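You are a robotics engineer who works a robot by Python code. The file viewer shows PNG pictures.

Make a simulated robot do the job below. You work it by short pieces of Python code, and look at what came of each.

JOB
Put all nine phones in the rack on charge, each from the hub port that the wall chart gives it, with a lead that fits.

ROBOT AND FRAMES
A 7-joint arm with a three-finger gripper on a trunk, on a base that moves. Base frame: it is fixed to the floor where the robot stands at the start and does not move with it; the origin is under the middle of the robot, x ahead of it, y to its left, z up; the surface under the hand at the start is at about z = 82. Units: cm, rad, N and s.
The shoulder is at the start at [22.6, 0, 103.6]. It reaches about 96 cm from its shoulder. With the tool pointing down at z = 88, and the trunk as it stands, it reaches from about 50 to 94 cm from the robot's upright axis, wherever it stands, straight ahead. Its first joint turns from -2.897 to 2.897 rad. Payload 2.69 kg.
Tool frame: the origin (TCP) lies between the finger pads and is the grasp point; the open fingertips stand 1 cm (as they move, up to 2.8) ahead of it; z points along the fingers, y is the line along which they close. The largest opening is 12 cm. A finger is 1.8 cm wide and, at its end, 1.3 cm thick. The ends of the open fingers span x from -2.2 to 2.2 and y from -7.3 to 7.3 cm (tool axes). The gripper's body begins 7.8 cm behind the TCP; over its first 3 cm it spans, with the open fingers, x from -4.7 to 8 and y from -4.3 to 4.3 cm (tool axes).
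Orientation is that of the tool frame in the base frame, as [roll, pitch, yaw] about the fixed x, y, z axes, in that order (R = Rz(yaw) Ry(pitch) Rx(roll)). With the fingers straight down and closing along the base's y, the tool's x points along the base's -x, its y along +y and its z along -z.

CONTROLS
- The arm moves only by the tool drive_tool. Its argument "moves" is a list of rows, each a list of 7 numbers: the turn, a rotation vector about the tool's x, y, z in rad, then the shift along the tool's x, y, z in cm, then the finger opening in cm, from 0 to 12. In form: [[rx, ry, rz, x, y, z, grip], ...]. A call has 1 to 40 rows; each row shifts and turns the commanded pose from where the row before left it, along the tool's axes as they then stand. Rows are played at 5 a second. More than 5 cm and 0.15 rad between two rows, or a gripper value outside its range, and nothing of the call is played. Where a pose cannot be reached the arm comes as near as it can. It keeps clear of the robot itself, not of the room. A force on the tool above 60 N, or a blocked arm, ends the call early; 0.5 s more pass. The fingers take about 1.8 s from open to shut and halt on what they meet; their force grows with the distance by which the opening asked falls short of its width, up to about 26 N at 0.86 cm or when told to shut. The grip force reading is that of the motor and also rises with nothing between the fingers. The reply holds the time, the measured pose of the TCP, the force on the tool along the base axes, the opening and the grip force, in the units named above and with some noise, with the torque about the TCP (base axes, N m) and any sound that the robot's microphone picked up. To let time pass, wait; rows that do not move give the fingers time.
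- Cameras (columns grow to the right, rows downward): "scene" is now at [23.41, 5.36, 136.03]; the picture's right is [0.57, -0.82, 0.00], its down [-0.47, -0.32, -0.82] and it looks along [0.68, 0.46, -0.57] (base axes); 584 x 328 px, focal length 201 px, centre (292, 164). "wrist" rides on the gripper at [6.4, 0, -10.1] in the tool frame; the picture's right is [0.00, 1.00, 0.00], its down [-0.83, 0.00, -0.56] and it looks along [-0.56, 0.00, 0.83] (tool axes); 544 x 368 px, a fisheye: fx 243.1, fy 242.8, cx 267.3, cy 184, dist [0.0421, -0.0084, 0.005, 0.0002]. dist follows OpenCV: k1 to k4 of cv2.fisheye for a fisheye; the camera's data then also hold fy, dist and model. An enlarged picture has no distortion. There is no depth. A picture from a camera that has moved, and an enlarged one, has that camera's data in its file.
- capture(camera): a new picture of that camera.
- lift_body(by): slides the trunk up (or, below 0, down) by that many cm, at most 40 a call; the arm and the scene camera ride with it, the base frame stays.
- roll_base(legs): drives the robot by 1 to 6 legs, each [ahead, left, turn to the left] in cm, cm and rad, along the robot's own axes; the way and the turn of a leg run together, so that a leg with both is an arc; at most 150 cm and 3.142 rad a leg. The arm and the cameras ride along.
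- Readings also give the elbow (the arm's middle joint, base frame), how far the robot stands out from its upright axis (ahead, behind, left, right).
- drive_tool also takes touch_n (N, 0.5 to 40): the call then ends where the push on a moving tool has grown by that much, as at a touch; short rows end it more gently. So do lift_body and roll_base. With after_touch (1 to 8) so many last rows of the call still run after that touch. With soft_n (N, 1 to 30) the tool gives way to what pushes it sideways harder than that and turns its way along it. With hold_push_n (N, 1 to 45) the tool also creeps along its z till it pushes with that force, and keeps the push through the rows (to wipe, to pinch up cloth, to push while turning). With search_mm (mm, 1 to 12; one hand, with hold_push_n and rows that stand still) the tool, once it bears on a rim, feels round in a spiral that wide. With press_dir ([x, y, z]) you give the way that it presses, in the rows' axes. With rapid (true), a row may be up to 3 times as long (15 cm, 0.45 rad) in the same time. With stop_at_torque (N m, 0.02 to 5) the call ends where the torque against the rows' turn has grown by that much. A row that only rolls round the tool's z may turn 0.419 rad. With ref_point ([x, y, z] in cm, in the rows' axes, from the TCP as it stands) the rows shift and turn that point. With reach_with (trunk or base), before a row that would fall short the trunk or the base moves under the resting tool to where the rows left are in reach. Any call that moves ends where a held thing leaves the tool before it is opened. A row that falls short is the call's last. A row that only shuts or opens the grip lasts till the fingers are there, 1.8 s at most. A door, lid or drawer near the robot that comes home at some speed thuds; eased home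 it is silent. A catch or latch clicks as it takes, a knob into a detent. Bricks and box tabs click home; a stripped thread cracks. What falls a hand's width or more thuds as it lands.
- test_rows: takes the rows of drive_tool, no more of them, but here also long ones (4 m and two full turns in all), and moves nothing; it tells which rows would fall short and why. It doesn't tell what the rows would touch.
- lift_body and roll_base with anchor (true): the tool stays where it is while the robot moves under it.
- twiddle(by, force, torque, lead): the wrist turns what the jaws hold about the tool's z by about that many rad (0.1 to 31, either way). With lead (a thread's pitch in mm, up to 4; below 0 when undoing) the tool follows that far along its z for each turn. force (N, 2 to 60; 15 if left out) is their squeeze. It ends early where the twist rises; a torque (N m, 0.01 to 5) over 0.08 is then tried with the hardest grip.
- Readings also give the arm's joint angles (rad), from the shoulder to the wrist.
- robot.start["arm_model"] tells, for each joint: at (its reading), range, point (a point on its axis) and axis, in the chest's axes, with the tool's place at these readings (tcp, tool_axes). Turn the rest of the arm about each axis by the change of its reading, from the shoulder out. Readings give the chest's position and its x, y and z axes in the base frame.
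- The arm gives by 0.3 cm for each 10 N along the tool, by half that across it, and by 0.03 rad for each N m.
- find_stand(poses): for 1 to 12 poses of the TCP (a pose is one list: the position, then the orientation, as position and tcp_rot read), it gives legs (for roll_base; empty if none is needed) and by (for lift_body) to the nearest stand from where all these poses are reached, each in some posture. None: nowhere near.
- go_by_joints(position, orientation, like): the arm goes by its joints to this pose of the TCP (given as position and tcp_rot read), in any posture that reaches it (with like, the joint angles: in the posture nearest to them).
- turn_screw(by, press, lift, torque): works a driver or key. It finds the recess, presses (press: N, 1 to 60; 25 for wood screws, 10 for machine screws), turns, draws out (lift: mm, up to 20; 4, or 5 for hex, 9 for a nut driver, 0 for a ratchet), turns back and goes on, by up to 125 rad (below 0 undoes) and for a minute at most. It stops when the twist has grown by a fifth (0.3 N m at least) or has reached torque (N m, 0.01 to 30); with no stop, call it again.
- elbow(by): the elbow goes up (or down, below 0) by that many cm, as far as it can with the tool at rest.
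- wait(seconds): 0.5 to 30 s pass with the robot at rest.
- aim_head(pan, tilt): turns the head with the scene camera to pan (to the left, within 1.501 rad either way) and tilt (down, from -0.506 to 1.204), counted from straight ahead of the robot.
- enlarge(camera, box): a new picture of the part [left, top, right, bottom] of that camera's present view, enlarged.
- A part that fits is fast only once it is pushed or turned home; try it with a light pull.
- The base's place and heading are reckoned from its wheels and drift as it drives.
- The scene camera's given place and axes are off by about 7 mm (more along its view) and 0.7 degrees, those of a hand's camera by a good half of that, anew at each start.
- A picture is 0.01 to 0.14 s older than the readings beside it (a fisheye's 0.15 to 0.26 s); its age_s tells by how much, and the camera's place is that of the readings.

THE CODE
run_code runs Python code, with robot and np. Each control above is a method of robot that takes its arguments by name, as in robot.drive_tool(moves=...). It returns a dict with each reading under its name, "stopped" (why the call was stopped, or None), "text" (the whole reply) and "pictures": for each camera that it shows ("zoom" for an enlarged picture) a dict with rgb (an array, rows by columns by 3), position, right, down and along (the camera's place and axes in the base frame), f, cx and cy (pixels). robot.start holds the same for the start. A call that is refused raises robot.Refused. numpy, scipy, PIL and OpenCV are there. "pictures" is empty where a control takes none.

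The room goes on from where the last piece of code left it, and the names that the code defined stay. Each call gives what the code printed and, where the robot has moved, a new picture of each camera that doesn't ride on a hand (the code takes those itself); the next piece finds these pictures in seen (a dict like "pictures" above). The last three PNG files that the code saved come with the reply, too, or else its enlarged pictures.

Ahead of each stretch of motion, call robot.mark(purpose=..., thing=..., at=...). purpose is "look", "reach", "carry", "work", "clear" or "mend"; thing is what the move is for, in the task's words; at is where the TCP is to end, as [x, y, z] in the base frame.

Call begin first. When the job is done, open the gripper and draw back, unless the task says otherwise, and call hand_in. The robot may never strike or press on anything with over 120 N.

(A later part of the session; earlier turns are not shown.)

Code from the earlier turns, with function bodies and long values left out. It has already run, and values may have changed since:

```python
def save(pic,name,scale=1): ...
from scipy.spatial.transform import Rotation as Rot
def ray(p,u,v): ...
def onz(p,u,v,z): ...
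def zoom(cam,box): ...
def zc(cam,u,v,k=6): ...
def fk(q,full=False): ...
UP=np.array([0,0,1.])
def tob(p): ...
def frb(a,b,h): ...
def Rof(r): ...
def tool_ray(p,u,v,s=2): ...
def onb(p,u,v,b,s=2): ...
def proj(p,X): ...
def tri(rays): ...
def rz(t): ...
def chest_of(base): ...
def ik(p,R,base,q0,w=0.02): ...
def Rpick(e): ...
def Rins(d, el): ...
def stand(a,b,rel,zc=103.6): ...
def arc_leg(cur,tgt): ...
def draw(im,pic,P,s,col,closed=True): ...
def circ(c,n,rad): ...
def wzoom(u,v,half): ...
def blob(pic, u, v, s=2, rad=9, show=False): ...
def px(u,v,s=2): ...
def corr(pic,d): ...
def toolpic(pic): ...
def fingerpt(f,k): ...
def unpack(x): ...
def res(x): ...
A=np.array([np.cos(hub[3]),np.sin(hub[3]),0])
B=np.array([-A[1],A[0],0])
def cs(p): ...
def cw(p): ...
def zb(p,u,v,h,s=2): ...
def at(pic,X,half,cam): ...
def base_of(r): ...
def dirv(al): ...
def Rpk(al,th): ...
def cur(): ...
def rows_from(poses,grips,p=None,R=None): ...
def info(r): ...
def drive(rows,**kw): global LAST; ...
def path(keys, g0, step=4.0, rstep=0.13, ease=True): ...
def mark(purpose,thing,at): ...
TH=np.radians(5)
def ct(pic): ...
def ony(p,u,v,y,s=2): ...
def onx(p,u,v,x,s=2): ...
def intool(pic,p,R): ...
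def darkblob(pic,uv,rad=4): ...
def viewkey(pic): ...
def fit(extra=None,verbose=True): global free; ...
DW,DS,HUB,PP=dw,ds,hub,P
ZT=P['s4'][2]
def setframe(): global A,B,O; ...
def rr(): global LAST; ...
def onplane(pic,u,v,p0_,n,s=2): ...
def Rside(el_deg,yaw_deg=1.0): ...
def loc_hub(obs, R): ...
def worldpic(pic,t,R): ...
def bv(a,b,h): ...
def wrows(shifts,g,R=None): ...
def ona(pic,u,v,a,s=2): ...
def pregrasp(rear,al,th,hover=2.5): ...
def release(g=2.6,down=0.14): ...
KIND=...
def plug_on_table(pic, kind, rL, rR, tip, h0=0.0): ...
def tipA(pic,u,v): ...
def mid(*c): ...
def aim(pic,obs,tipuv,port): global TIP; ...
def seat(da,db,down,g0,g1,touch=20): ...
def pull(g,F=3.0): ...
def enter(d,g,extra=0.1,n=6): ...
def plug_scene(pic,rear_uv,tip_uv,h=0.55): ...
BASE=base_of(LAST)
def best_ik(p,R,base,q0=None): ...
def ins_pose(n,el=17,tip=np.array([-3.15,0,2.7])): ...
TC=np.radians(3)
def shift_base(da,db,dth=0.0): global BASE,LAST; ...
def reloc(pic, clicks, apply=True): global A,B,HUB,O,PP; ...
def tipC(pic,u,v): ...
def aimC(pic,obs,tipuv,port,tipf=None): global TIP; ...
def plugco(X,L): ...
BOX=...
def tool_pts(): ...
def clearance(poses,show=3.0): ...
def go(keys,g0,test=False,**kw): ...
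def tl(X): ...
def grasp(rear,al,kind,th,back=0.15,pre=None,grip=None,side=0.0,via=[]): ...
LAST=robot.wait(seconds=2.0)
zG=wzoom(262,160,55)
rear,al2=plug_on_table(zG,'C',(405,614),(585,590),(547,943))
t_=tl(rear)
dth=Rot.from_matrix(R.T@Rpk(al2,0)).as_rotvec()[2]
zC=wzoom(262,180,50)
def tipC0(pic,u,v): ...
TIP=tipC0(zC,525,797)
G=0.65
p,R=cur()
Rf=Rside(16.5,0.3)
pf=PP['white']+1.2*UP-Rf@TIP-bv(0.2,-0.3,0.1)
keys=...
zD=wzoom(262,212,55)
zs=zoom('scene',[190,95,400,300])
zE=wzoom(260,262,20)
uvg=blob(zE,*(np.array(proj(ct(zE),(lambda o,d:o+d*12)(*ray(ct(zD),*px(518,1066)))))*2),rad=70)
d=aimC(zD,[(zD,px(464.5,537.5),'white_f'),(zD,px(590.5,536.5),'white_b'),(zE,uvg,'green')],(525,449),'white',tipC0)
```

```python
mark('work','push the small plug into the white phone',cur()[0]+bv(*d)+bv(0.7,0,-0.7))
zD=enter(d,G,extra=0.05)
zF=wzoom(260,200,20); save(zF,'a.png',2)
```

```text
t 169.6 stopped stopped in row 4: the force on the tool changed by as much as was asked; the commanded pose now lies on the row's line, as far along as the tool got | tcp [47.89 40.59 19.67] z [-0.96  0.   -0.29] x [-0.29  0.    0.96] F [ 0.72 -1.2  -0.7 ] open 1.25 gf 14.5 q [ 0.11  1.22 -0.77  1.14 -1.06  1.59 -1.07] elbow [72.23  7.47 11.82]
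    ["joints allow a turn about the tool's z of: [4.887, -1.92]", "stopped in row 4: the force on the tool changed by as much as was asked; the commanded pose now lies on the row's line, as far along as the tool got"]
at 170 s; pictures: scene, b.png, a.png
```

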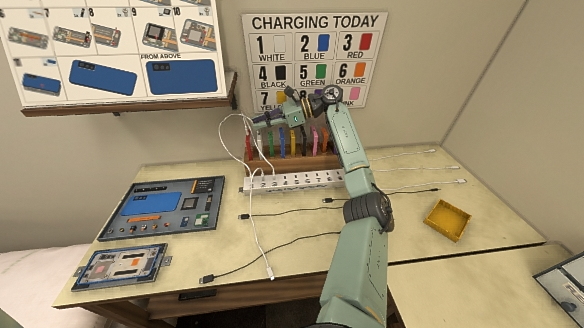

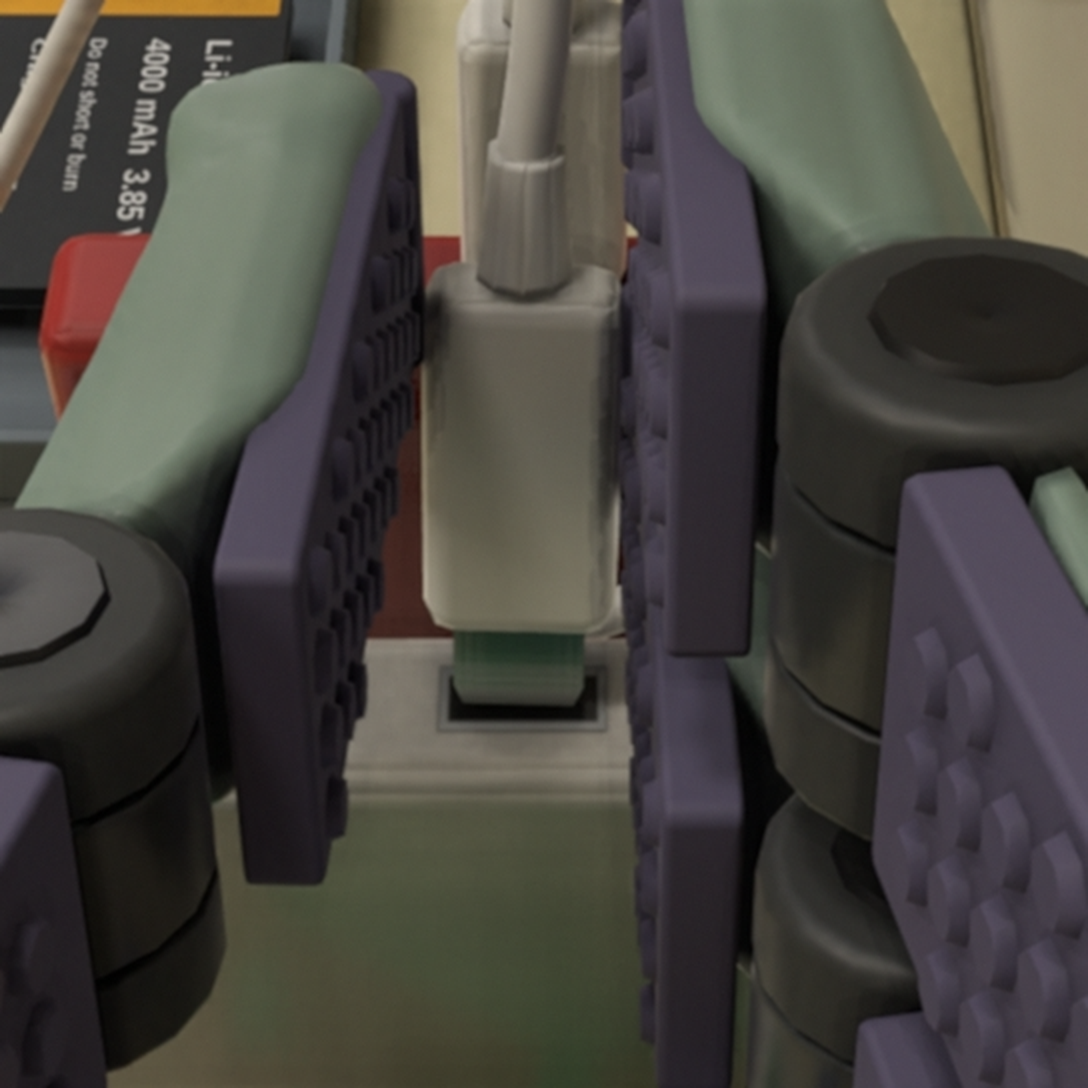

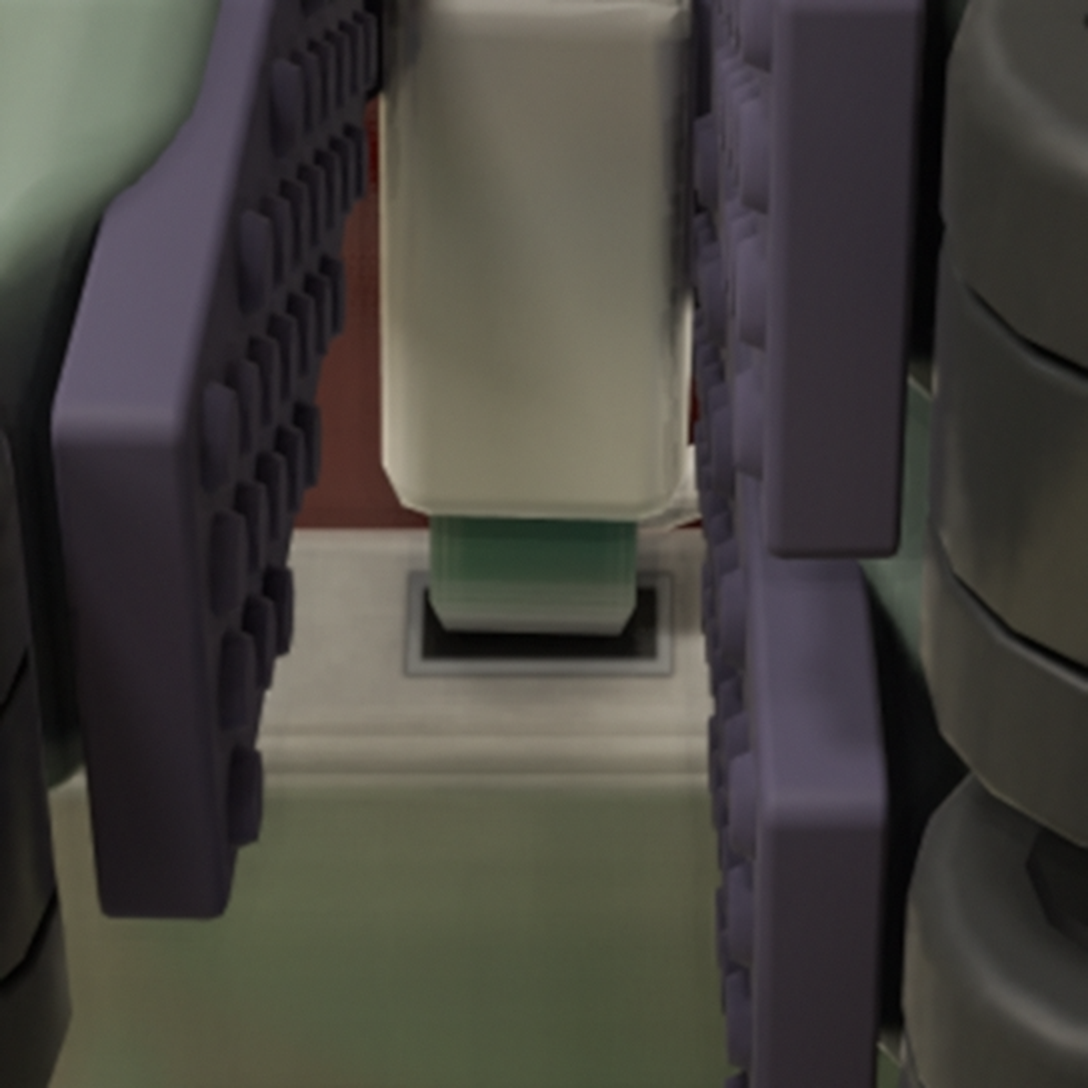

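```python
r=drive(wrows([(0.1,0.02,-0.12),(0.18,0,-0.05),(0.2,0,0.0),(0.2,0,0.0),(0.2,0,-0.02),(0,0,0),(0,0,0)],G)); rr()
zD=wzoom(262,190,50); save(zD,'b.png',2)
```

```text
t 171.5 stopped None | tcp [48.75 40.6  19.69] z [-0.96  0.01 -0.28] x [-0.28 -0.    0.96] F [-2.4  -0.28  2.2 ] open 1.25 gf 14.7 q [ 0.12  1.22 -0.76  1.13 -1.06  1.6  -1.08] elbow [72.34  7.25 11.56]
    ['mean force: [-2.13, 1.15, 2.8]', "joints allow a turn about the tool's z of: [4.887, -1.92]"]
at 172 s; pictures: scene, b.png
```

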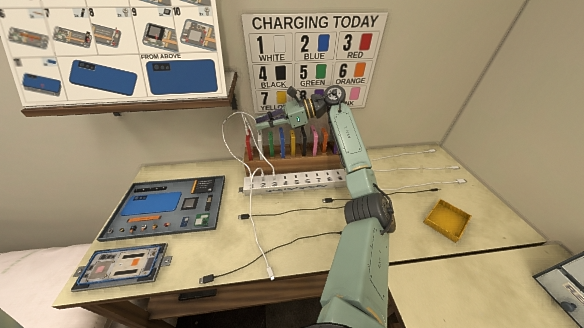

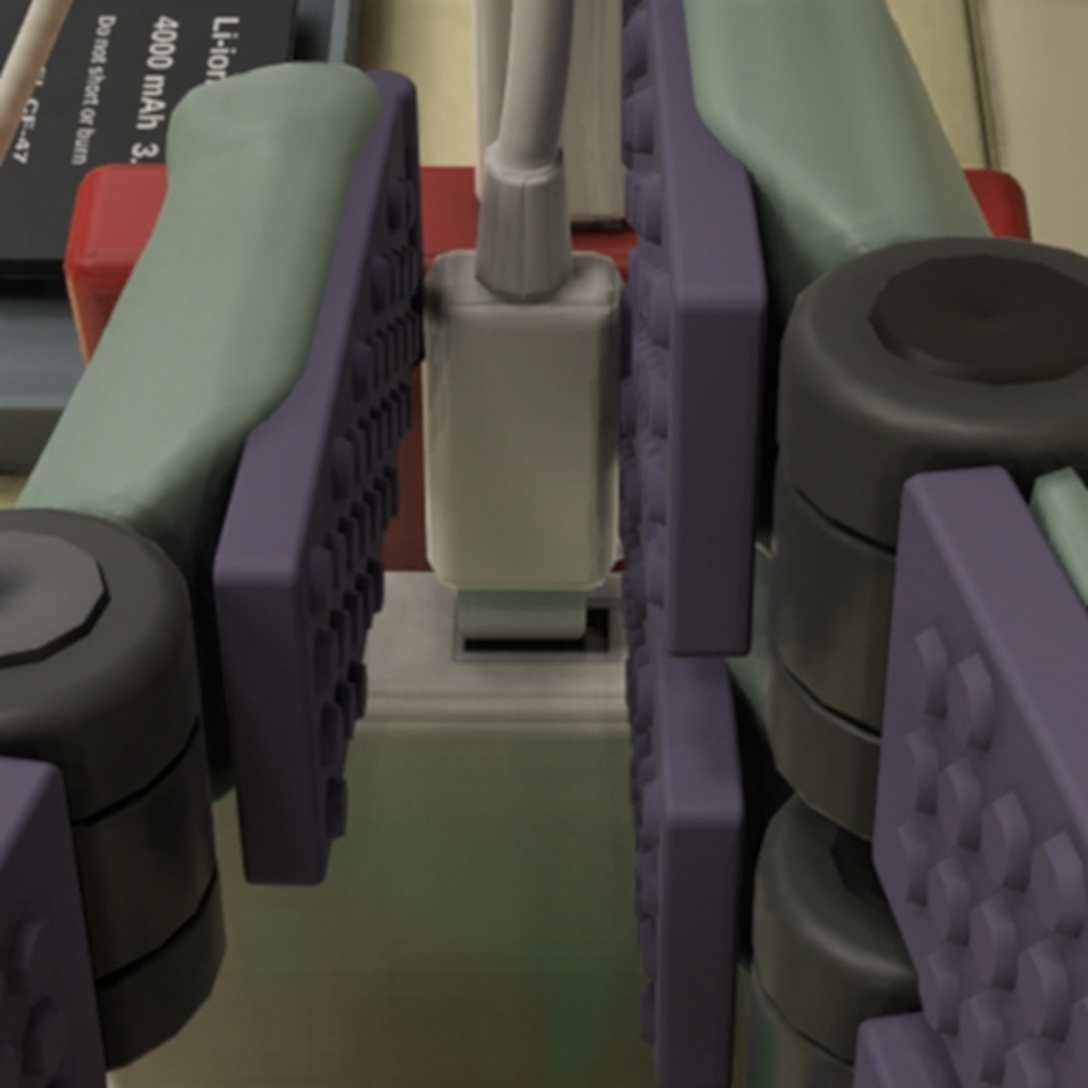

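```python
r=drive(wrows([(0.13,0.1,-0.04),(0.15,0,-0.05),(0,0,-0.05)],G)+wrows([(0,0,-0.03)]+[(0,0,-0.13)]*6+[(0,0,0)]*2,0.2),touch_n=14)
zD=wzoom(262,190,50); save(zD,'b.png',2)
```

```text
t 174.6 stopped None | tcp [48.99 40.64 19.08] z [-0.96  0.01 -0.28] x [-0.28 -0.    0.96] F [-0.02 -1.53 10.2 ] open 1.2 gf 25.9 q [ 0.12  1.21 -0.76  1.11 -1.06  1.6  -1.1 ] elbow [72.57  7.25 11.75]
    ['mean force: [-0.84, 0.6, 9.77]', "joints allow a turn about the tool's z of: [4.887, -1.92]", 'heard: snap']
at 175 s; pictures: scene, b.png
```

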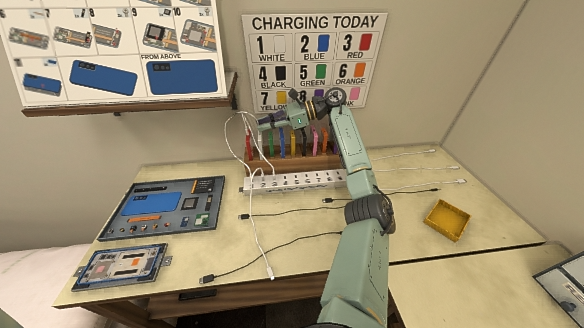

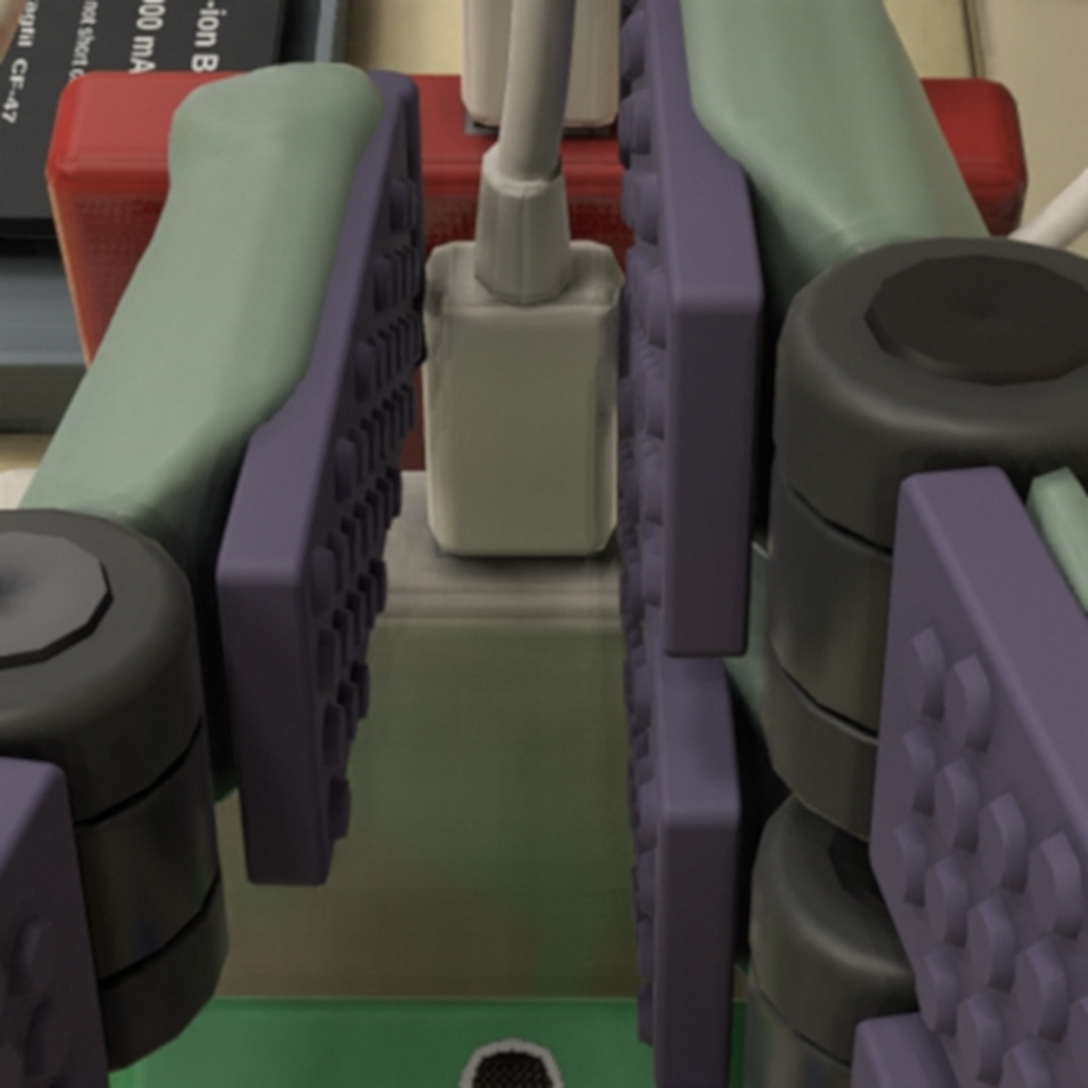

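```python
def pullP(g,F=2.0,c=0.057):
    f=LAST['wrist_force'][2]; up=(f+F)*c
    return drive(wrows([(0,0,up/2),(0,0,up/2),(0,0,0),(0,0,0),(0,0,0)],g))
pullP(0.2); zD=wzoom(262,190,50); save(zD,'b.png',1); release(2.0,0.13)
zs=zoom('scene',[235,245,305,290]); save(zs,'a.png',2)
```

```text
t 175.7 stopped None | tcp [49.01 40.72 19.28] z [-0.96  0.   -0.29] x [-0.29  0.    0.96] F [-0.05  0.67 -1.7 ] open 1.2 gf 26.1 q [ 0.12  1.22 -0.77  1.11 -1.06  1.61 -1.09] elbow [72.7   7.66 11.94]
    ['mean force: [0.02, -0.2, -1.61]', "joints allow a turn about the tool's z of: [4.887, -1.92]"]
t 176.3 stopped None | tcp [48.97 40.66 19.23] z [-0.96  0.   -0.29] x [-0.29 -0.    0.96] F [-0.76  0.48  0.  ] open 2.0 gf 0.1 q [ 0.12  1.22 -0.77  1.11 -1.06  1.61 -1.09] elbow [72.7   7.66 11.94]
    ["joints allow a turn about the tool's z of: [4.887, -1.92]"]
at 176 s; pictures: scene, b.png, a.png
```

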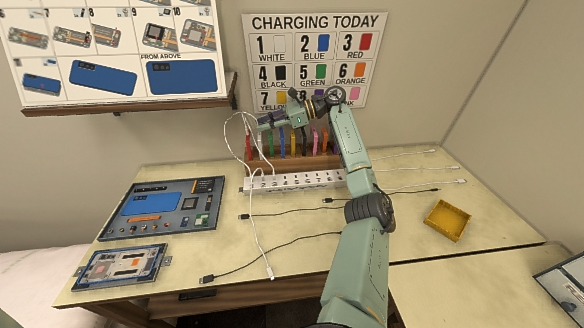

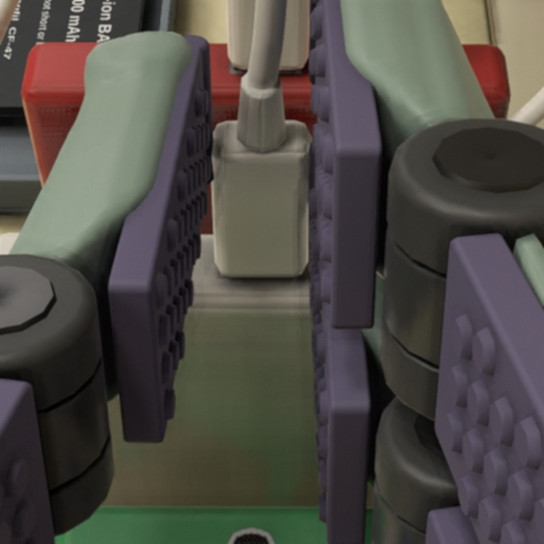

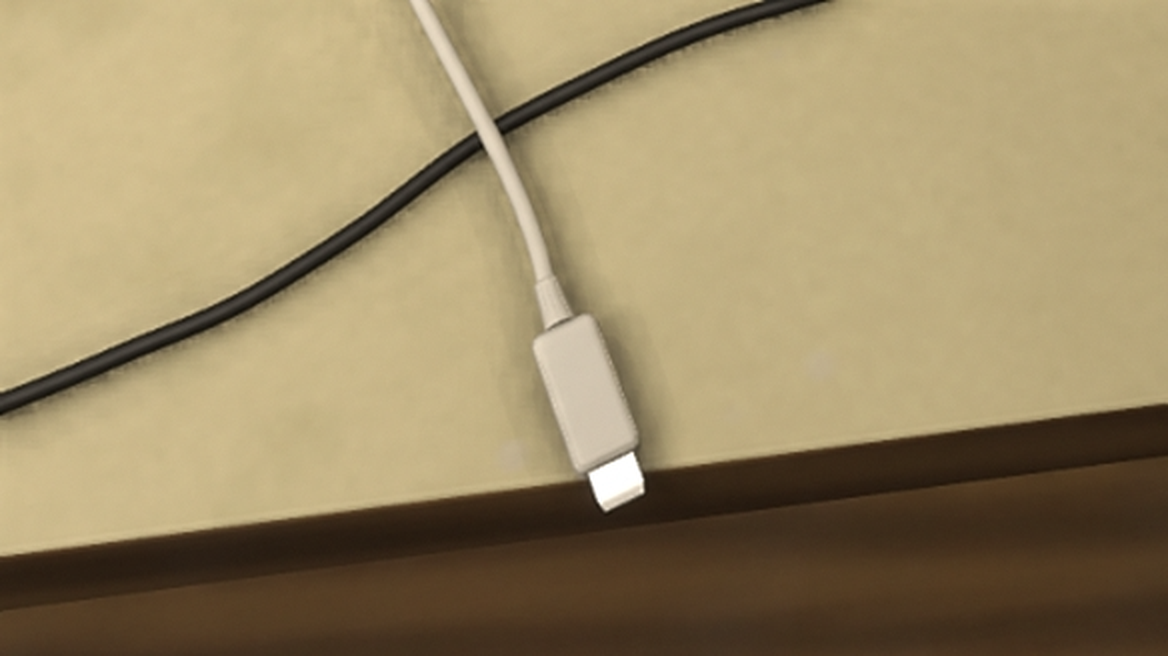

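```python
print(BOX); print(KIND); print(G,TH,TC)
info(LAST)
s=robot.capture(camera='scene')['pictures']['scene']; save(s,'a.png',2)
zs=zoom('scene',[200,120,440,300]); save(zs,'b.png',2)
w=robot.capture(camera='wrist')['pictures']['wrist']; save(w,'c.png',2)
```

```text
{'shelf': ((-20, 24.0, 31), (41.8, 60, 90)), 'bracket': ((37, 40, 21.5), (40.5, 60, 32)), 'wall': ((-50, 47.0, -10), (200, 60, 200)), 'rack': ((40.4, 35.8, 0), (75.6, 45, 7.6)), 'phones': ((42.3, 36.7, 0), (73.8, 44.1, 15.8)), 'hub': ((40.2, 27.2, 0), (75.8, 32.9, 3.42)), 'table': ((0, 0, -5), (125, 47, 0)), 'tray': ((93.5, 3, 0), (109.5, 17, 2.6)), 'parts': ((0, 15, 0), (35, 39, 2.2)), 'jig': ((2, 2, 0), (21.5, 13, 2)), 'rwall': ((124, -60, -10), (200, 60, 200))}
{'A': {'w': 1.6, 't': 0.8, 'L': 2.3, 'm': 1.0, 'mt': 0.45, 'mw': 1.2}, 'C': {'w': 1.2, 't': 0.62, 'L': 2.35, 'm': 0.66, 'mt': 0.26, 'mw': 0.82}, 'K': {'w': 0.8, 't': 0.8, 'L': 2.35, 'm': 1.4, 'mt': 0.35, 'mw': 0.35}}
0.65 0.08726646259971647 0.05235987755982989
t 176.3 stopped None | tcp [48.97 40.66 19.23] z [-0.96  0.   -0.29] x [-0.29 -0.    0.96] F [-0.76  0.48  0.  ] open 2.0 gf 0.1 q [ 0.12  1.22 -0.77  1.11 -1.06  1.61 -1.09] elbow [72.7   7.66 11.94]
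    ["joints allow a turn about the tool's z of: [4.887, -1.92]"]
at 176 s; pictures: a.png, b.png, c.png
```

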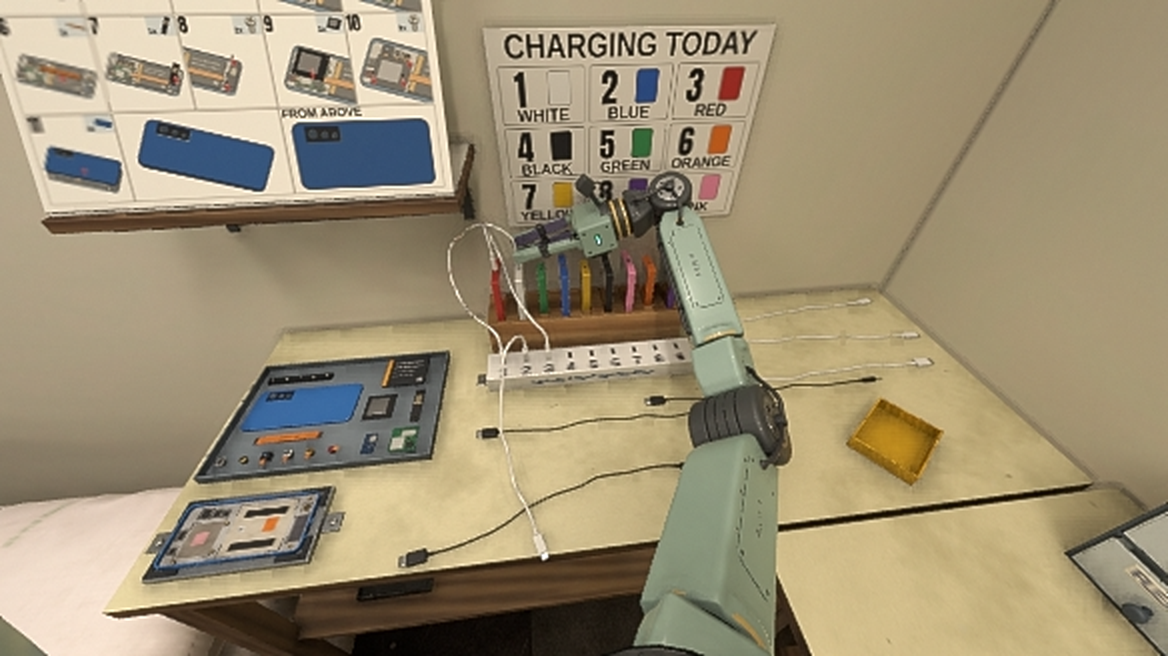

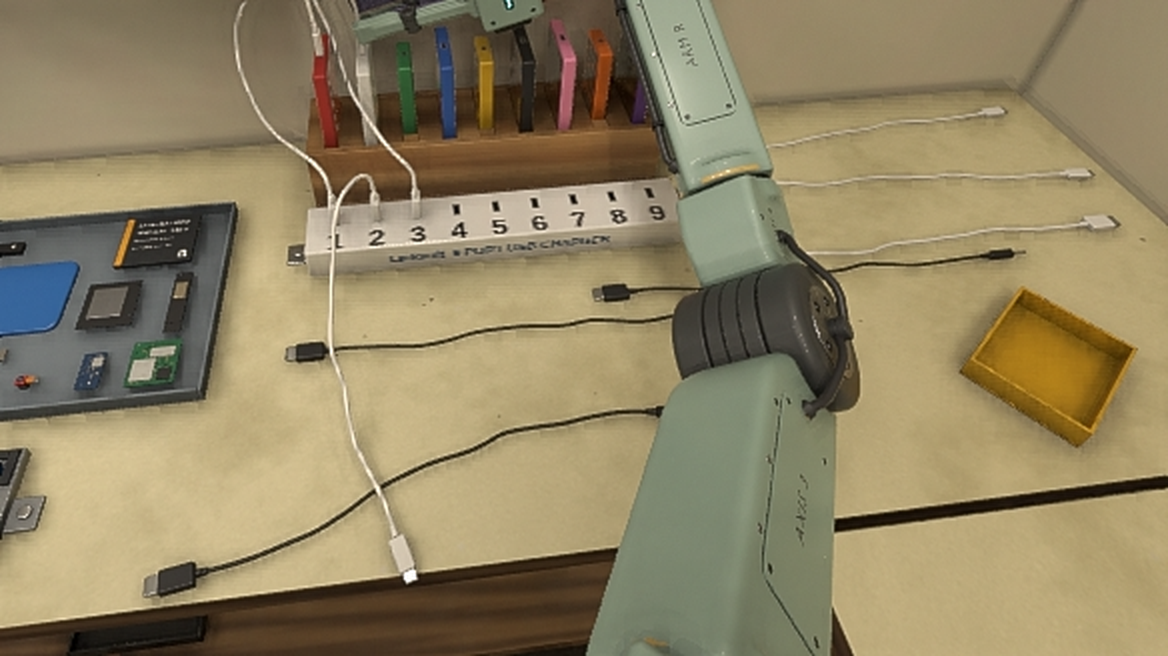

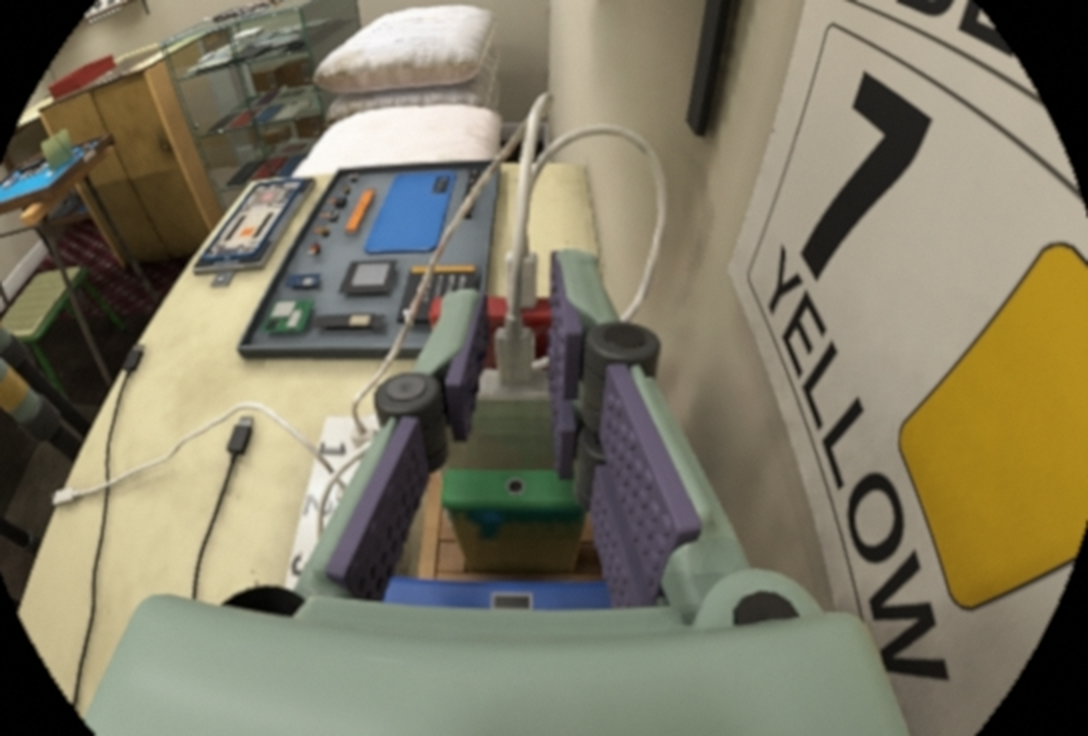

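```python
zs=zoom('scene',[255,255,300,285]); save(zs,'a.png',2)
```

```text
at 176 s; pictures: a.png
```

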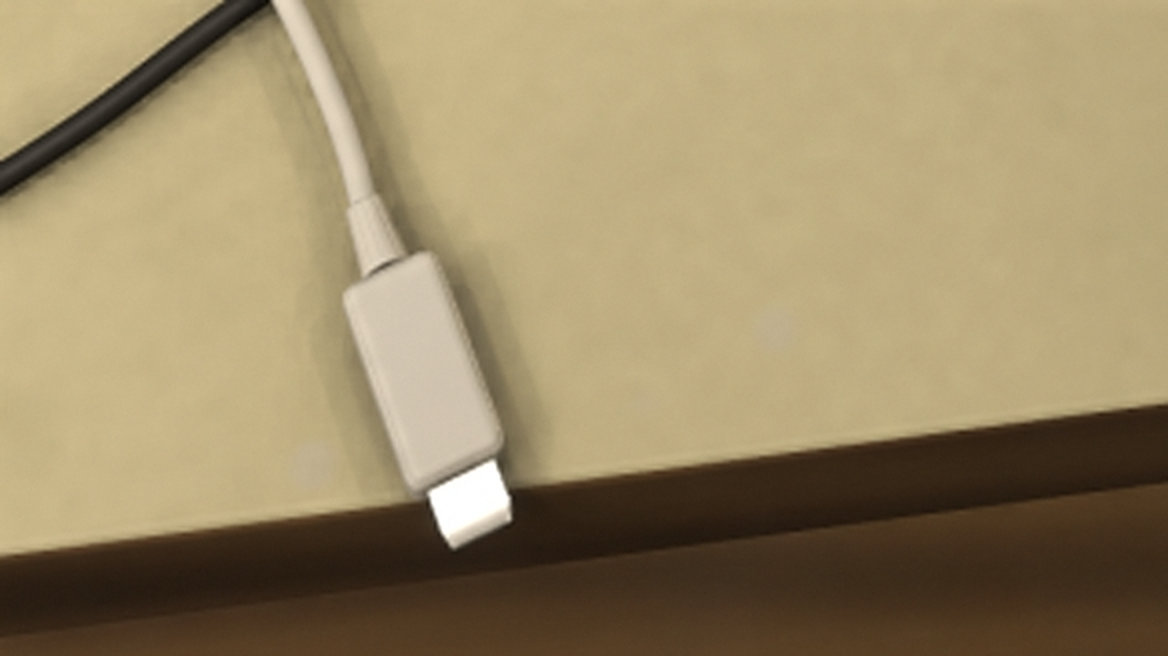

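```python
rear,al=plug_scene(zs,(390,272),(484,530))
for c in [(345,298),(436,255),(415,490),(502,445)]: print(zb(cs(zs),*c,0.55))
print('K1 cable',zb(cs(zs),0,175,0.2),zb(cs(zs),250,5,0.2))
pp,Rp=pregrasp(rear,al,TC,2.5)
p,R=cur()
keys=[(p-4.5*R[:,2]+0.5*UP,R,2.0),(frb(57,30,22),Rside(30),2.0),(frb(52,15,16),Rins(dirv(np.radians(135)),np.radians(70)),1.8),(pp+3*UP,Rp,1.8),(pp,Rp,1.8)]
rows=go(keys,2.0,test=True,rstep=0.145)
print(tob(pp))
```

```text
rear [47.39  3.02  0.55] tip [48.31  0.25  0.4 ] len 2.92 az -71.8
[46.88  2.8   0.55]
[47.92  3.14  0.55]
[47.58  0.69  0.55]
[48.56  1.03  0.55]
K1 cable [42.91  4.8   0.2 ] [45.82  6.43  0.2 ]
clearance {'wall': (1.8, 0), 'phones': (1.3, 0), 'table': (2.5, 18)} of 19
19 rows; test: every row is in reach
[47.3   3.3   5.33]
at 176 s; pictures: scene
```

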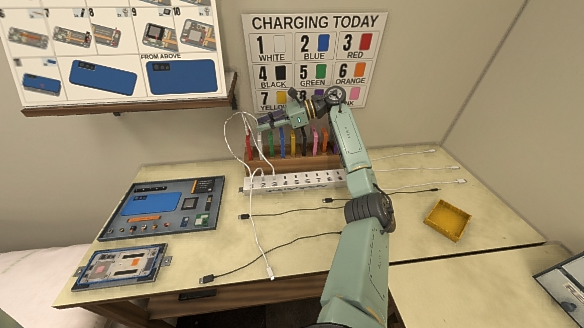

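```python
rows=go(keys+[(pp-2.6*UP,Rp,1.8)],2.0,test=True,rstep=0.145)
mark('reach',"phone plug of port 2's lead",pp-2.5*UP)
go(keys,2.0,rstep=0.145); rr()
z=wzoom(262,160,45); save(z,'b.png',2)
```

```text
clearance {'wall': (1.8, 0), 'phones': (1.3, 0), 'table': (-0.1, 18)} of 19
19 rows; test: every row is in reach
clearance {'wall': (1.8, 0), 'phones': (1.3, 0), 'table': (2.5, 18)} of 19
19 rows; test: every row is in reach
t 180.7 stopped None | tcp [47.24  3.24  5.36] z [ 0.01 -0.05 -1.  ] x [-0.31  0.95 -0.05] F [-1.06  0.41  0.5 ] open 1.84 gf 0.1 q [ 0.54  1.75 -1.34  2.56 -1.24  1.57  1.18] elbow [82.52 -1.9  28.64]
    ["joints allow a turn about the tool's z of: [1.92, -4.189]"]
at 181 s; pictures: scene, b.png
```

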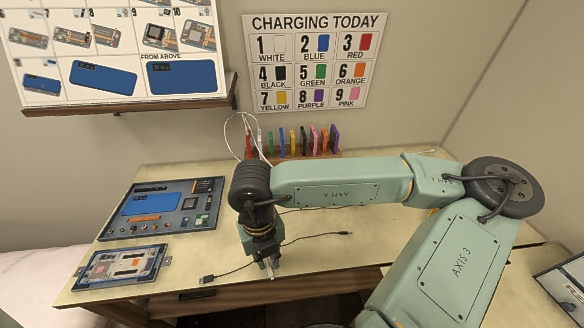

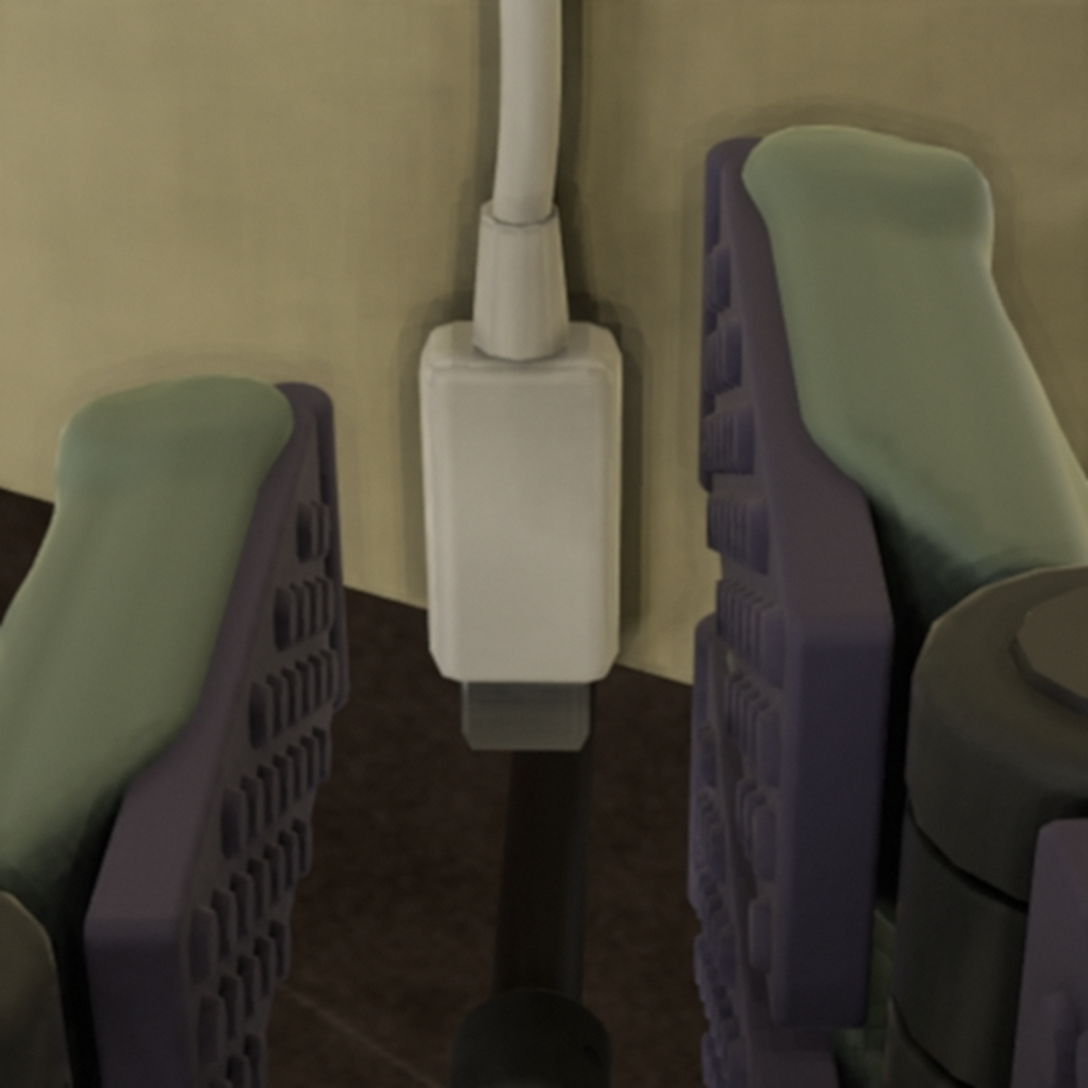

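```python
rear,al=plug_on_table(z,'C',(421,368),(621,366),(526,748))
r=grasp(rear,al,'C',TC,pre=1.8,grip=0.65)
z=wzoom(262,180,50); save(z,'b.png',2)
```

```text
width 1.16 length 2.85 rear [47.23  3.1   0.  ] azimuth -72.1 in tool [ 0.14 -0.05  5.38]
t 185.2 stopped None | tcp [47.03  3.54  3.01] z [ 0.01 -0.06 -1.  ] x [-0.3   0.95 -0.06] F [ 0.24 -0.79 -0.1 ] open 1.21 gf 14.1 q [ 0.52  1.73 -1.43  2.56 -1.31  1.53  1.18] elbow [82.3  -1.22 27.82]
    ['mean force: [-0.43, -0.2, -0.19]', "joints allow a turn about the tool's z of: [0.0, 0.0]", 'a touch in row 8; it went on from row 12']
at 186 s; pictures: scene, b.png
```

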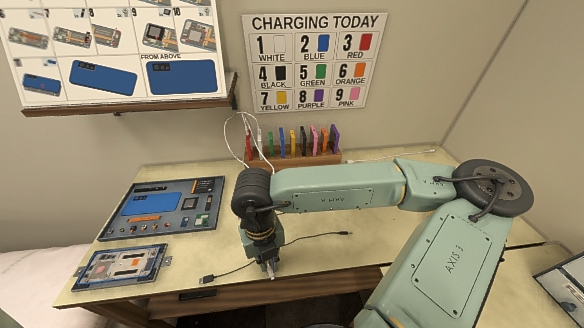

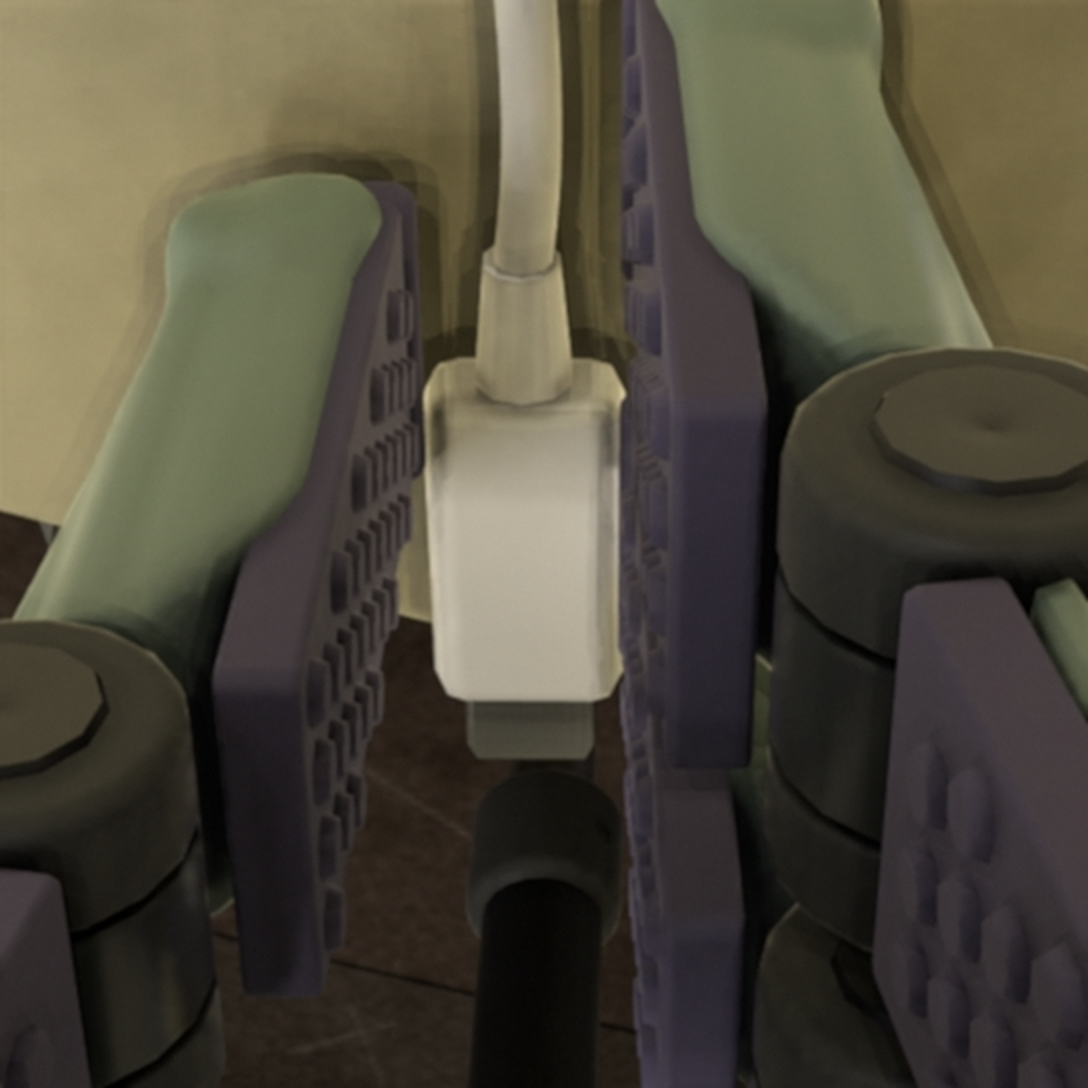

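```python
info(LAST)
q=ct(z)
for zz in (2.2,2.3,2.4,2.5,2.6):
    a=onz(q,*px(424,400),zz); b=onz(q,*px(623,400),zz); c=onz(q,*px(436,685),zz+0.12); d=onz(q,*px(618,685),zz+0.12)
    print(zz,a,b,np.linalg.norm(a-b),np.linalg.norm(c-d),(c+d)/2)
print(tipC(z,530,757))
z0=zoom('scene',[250,245,295,285]); save(z0,'a.png',2)
```

```text
t 185.7 stopped None | tcp [47.03  3.54  3.01] z [ 0.01 -0.06 -1.  ] x [-0.3   0.95 -0.06] F [ 1.32 -0.26 -0.2 ] open 1.21 gf 14.0 q [ 0.52  1.73 -1.43  2.56 -1.31  1.53  1.18] elbow [82.3  -1.22 27.82]
    ['mean force: [0.4, -0.04, 0.14]']
2.2 [-0.18 -0.53  2.2 ] [-0.17  0.58  2.2 ] 1.1103962292296838 1.1040537797605292 [-2.23  0.01  2.32]
2.3 [-0.23 -0.54  2.3 ] [-0.23  0.58  2.3 ] 1.119306303807561 1.1128284689187018 [-2.3   0.01  2.42]
2.4 [-0.29 -0.55  2.4 ] [-0.29  0.58  2.4 ] 1.1282163783854382 1.121603158076874 [-2.38  0.    2.52]
2.5 [-0.35 -0.56  2.5 ] [-0.34  0.58  2.5 ] 1.1371264529633154 1.1303778472350459 [-2.45  0.    2.62]
2.6 [-0.41 -0.56  2.6 ] [-0.4   0.58  2.6 ] 1.1460365275411926 1.1391525363932182 [-2.52 -0.    2.72]
[-3.03  0.01  2.71]
at 186 s; pictures: a.png
```

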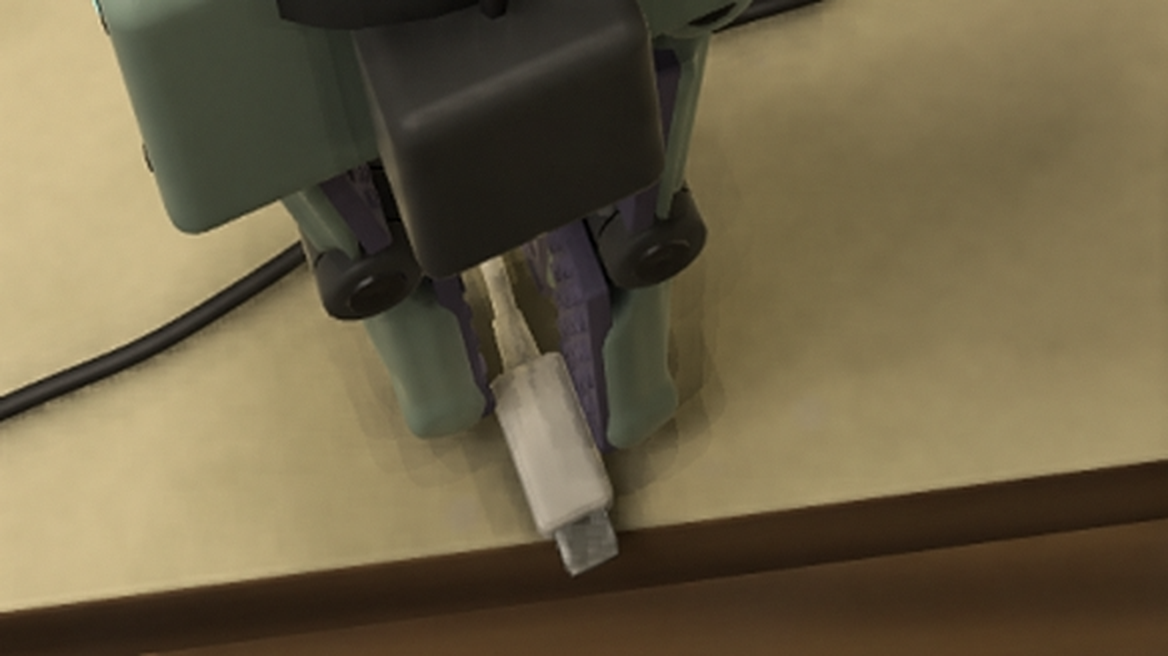

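```python
mark('mend',"phone plug of port 2's lead (seat the grip)",cur()[0]-0.2*UP)
p,R=cur(); e=dirv(al)
rows=[[0,0,0,0,0,0,1.55]]+wrows([(0.1*(e@A),0.1*(e@B),-0.08)]*2+[(0,0,-0.08)]*5,1.55)+[[0,0,0,0,0,0.03,1.1],[0,0,0,0,0,0.03,0.65],[0,0,0,0,0,0,0.65],[0,0,0,0,0,0,0.65]]
r=drive(rows,touch_n=3.5,after_touch=4); rr(); info(LAST)
z=wzoom(262,180,50); save(z,'b.png',2)
```

```text
t 186.4 stopped None | tcp [47.03  3.54  3.01] z [ 0.01 -0.06 -1.  ] x [-0.3   0.95 -0.06] F [ 0.24 -0.21  0.2 ] open 1.55 gf 0.1 q [ 0.52  1.73 -1.43  2.56 -1.31  1.53  1.18] elbow [82.3  -1.22 27.82]
    ['out of reach, approached as far as the arm can: row 3 (row 3: joint 4 at its end (1 is at the shoulder); short by 0.3 cm and 0.0 rad)', "joints allow a turn about the tool's z of: [1.92, -4.189]"]
t 186.9 stopped None | tcp [47.03  3.54  3.01] z [ 0.01 -0.06 -1.  ] x [-0.3   0.95 -0.06] F [ 0.33 -1.32  0.6 ] open 1.55 gf 0.1 q [ 0.52  1.73 -1.43  2.56 -1.31  1.53  1.18] elbow [82.3  -1.22 27.82]
    ['mean force: [0.11, -0.19, 0.23]']
at 187 s; pictures: scene, b.png
```

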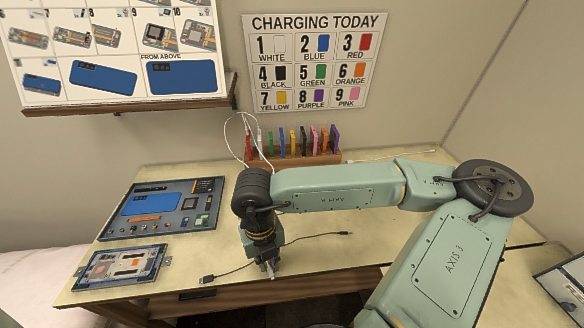

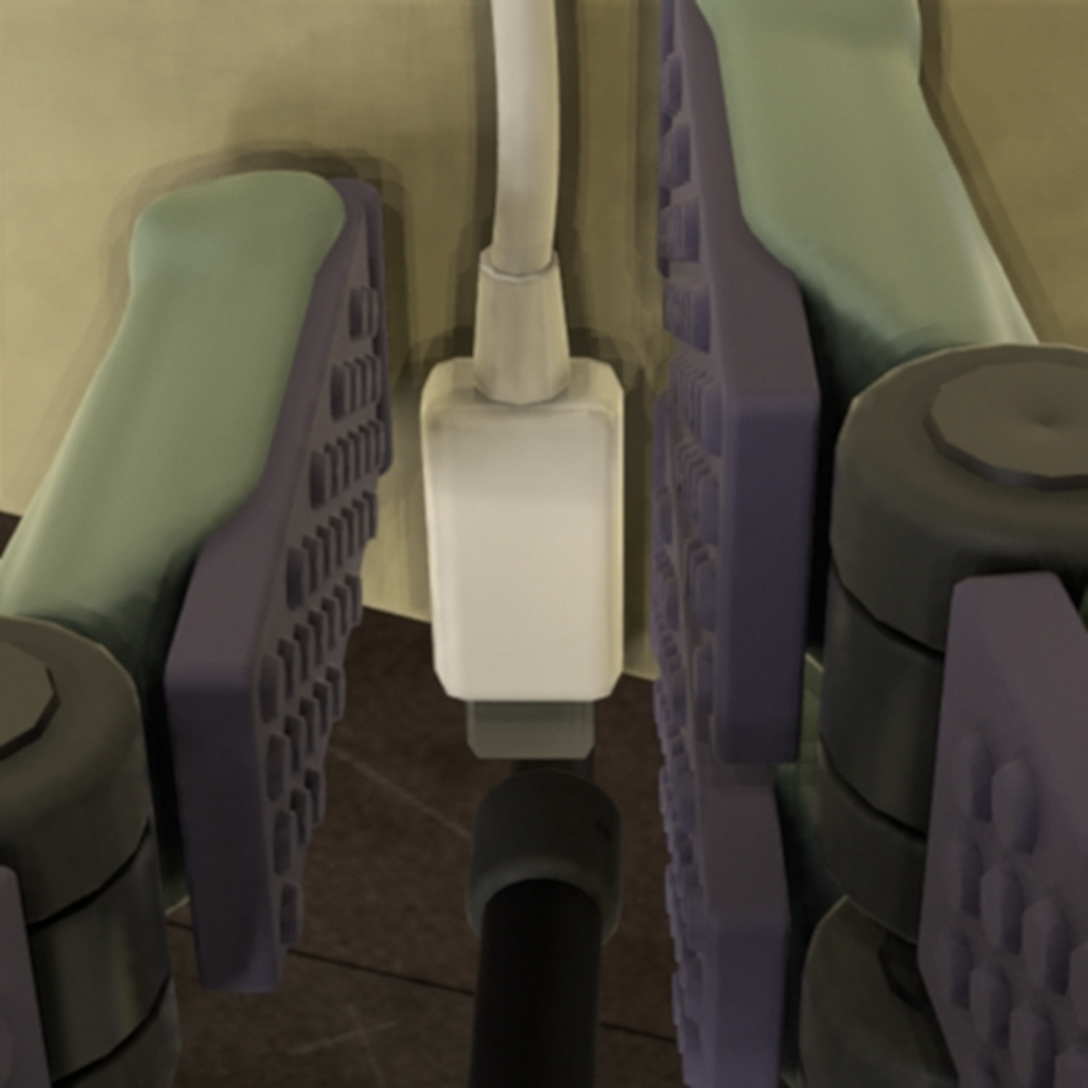

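```python
def shift_base(da,db,dth=0.0,**kw):
    global LAST,BASE
    b0=base_of(LAST); t=np.array([b0[0],b0[1],0])+bv(da,db,0)
    leg=arc_leg(b0,(t[0],t[1],b0[2]+dth)); LAST=robot.roll_base(legs=[leg],**kw); info(LAST); BASE=base_of(LAST); print('base',tob([BASE[0],BASE[1],ZT]),BASE[2]-np.arctan2(B[1],B[0]))
shift_base(0.5,-1.8,anchor=True); rr()
z=wzoom(262,180,50); save(z,'b.png',2)
```

```text
t 187.9 stopped None | tcp [47.17  3.3   3.07] z [ 0.02 -0.06 -1.  ] x [-0.31  0.95 -0.06] F [ 0.21 -0.34  0.9 ] open 1.55 gf 0.0 q [ 0.49  1.73 -1.45  2.5  -1.32  1.54  1.16] elbow [82.39 -2.4  27.94]
base [ 41.91 -42.46   0.  ] -0.5460297717008489
at 188 s; pictures: scene, b.png
```

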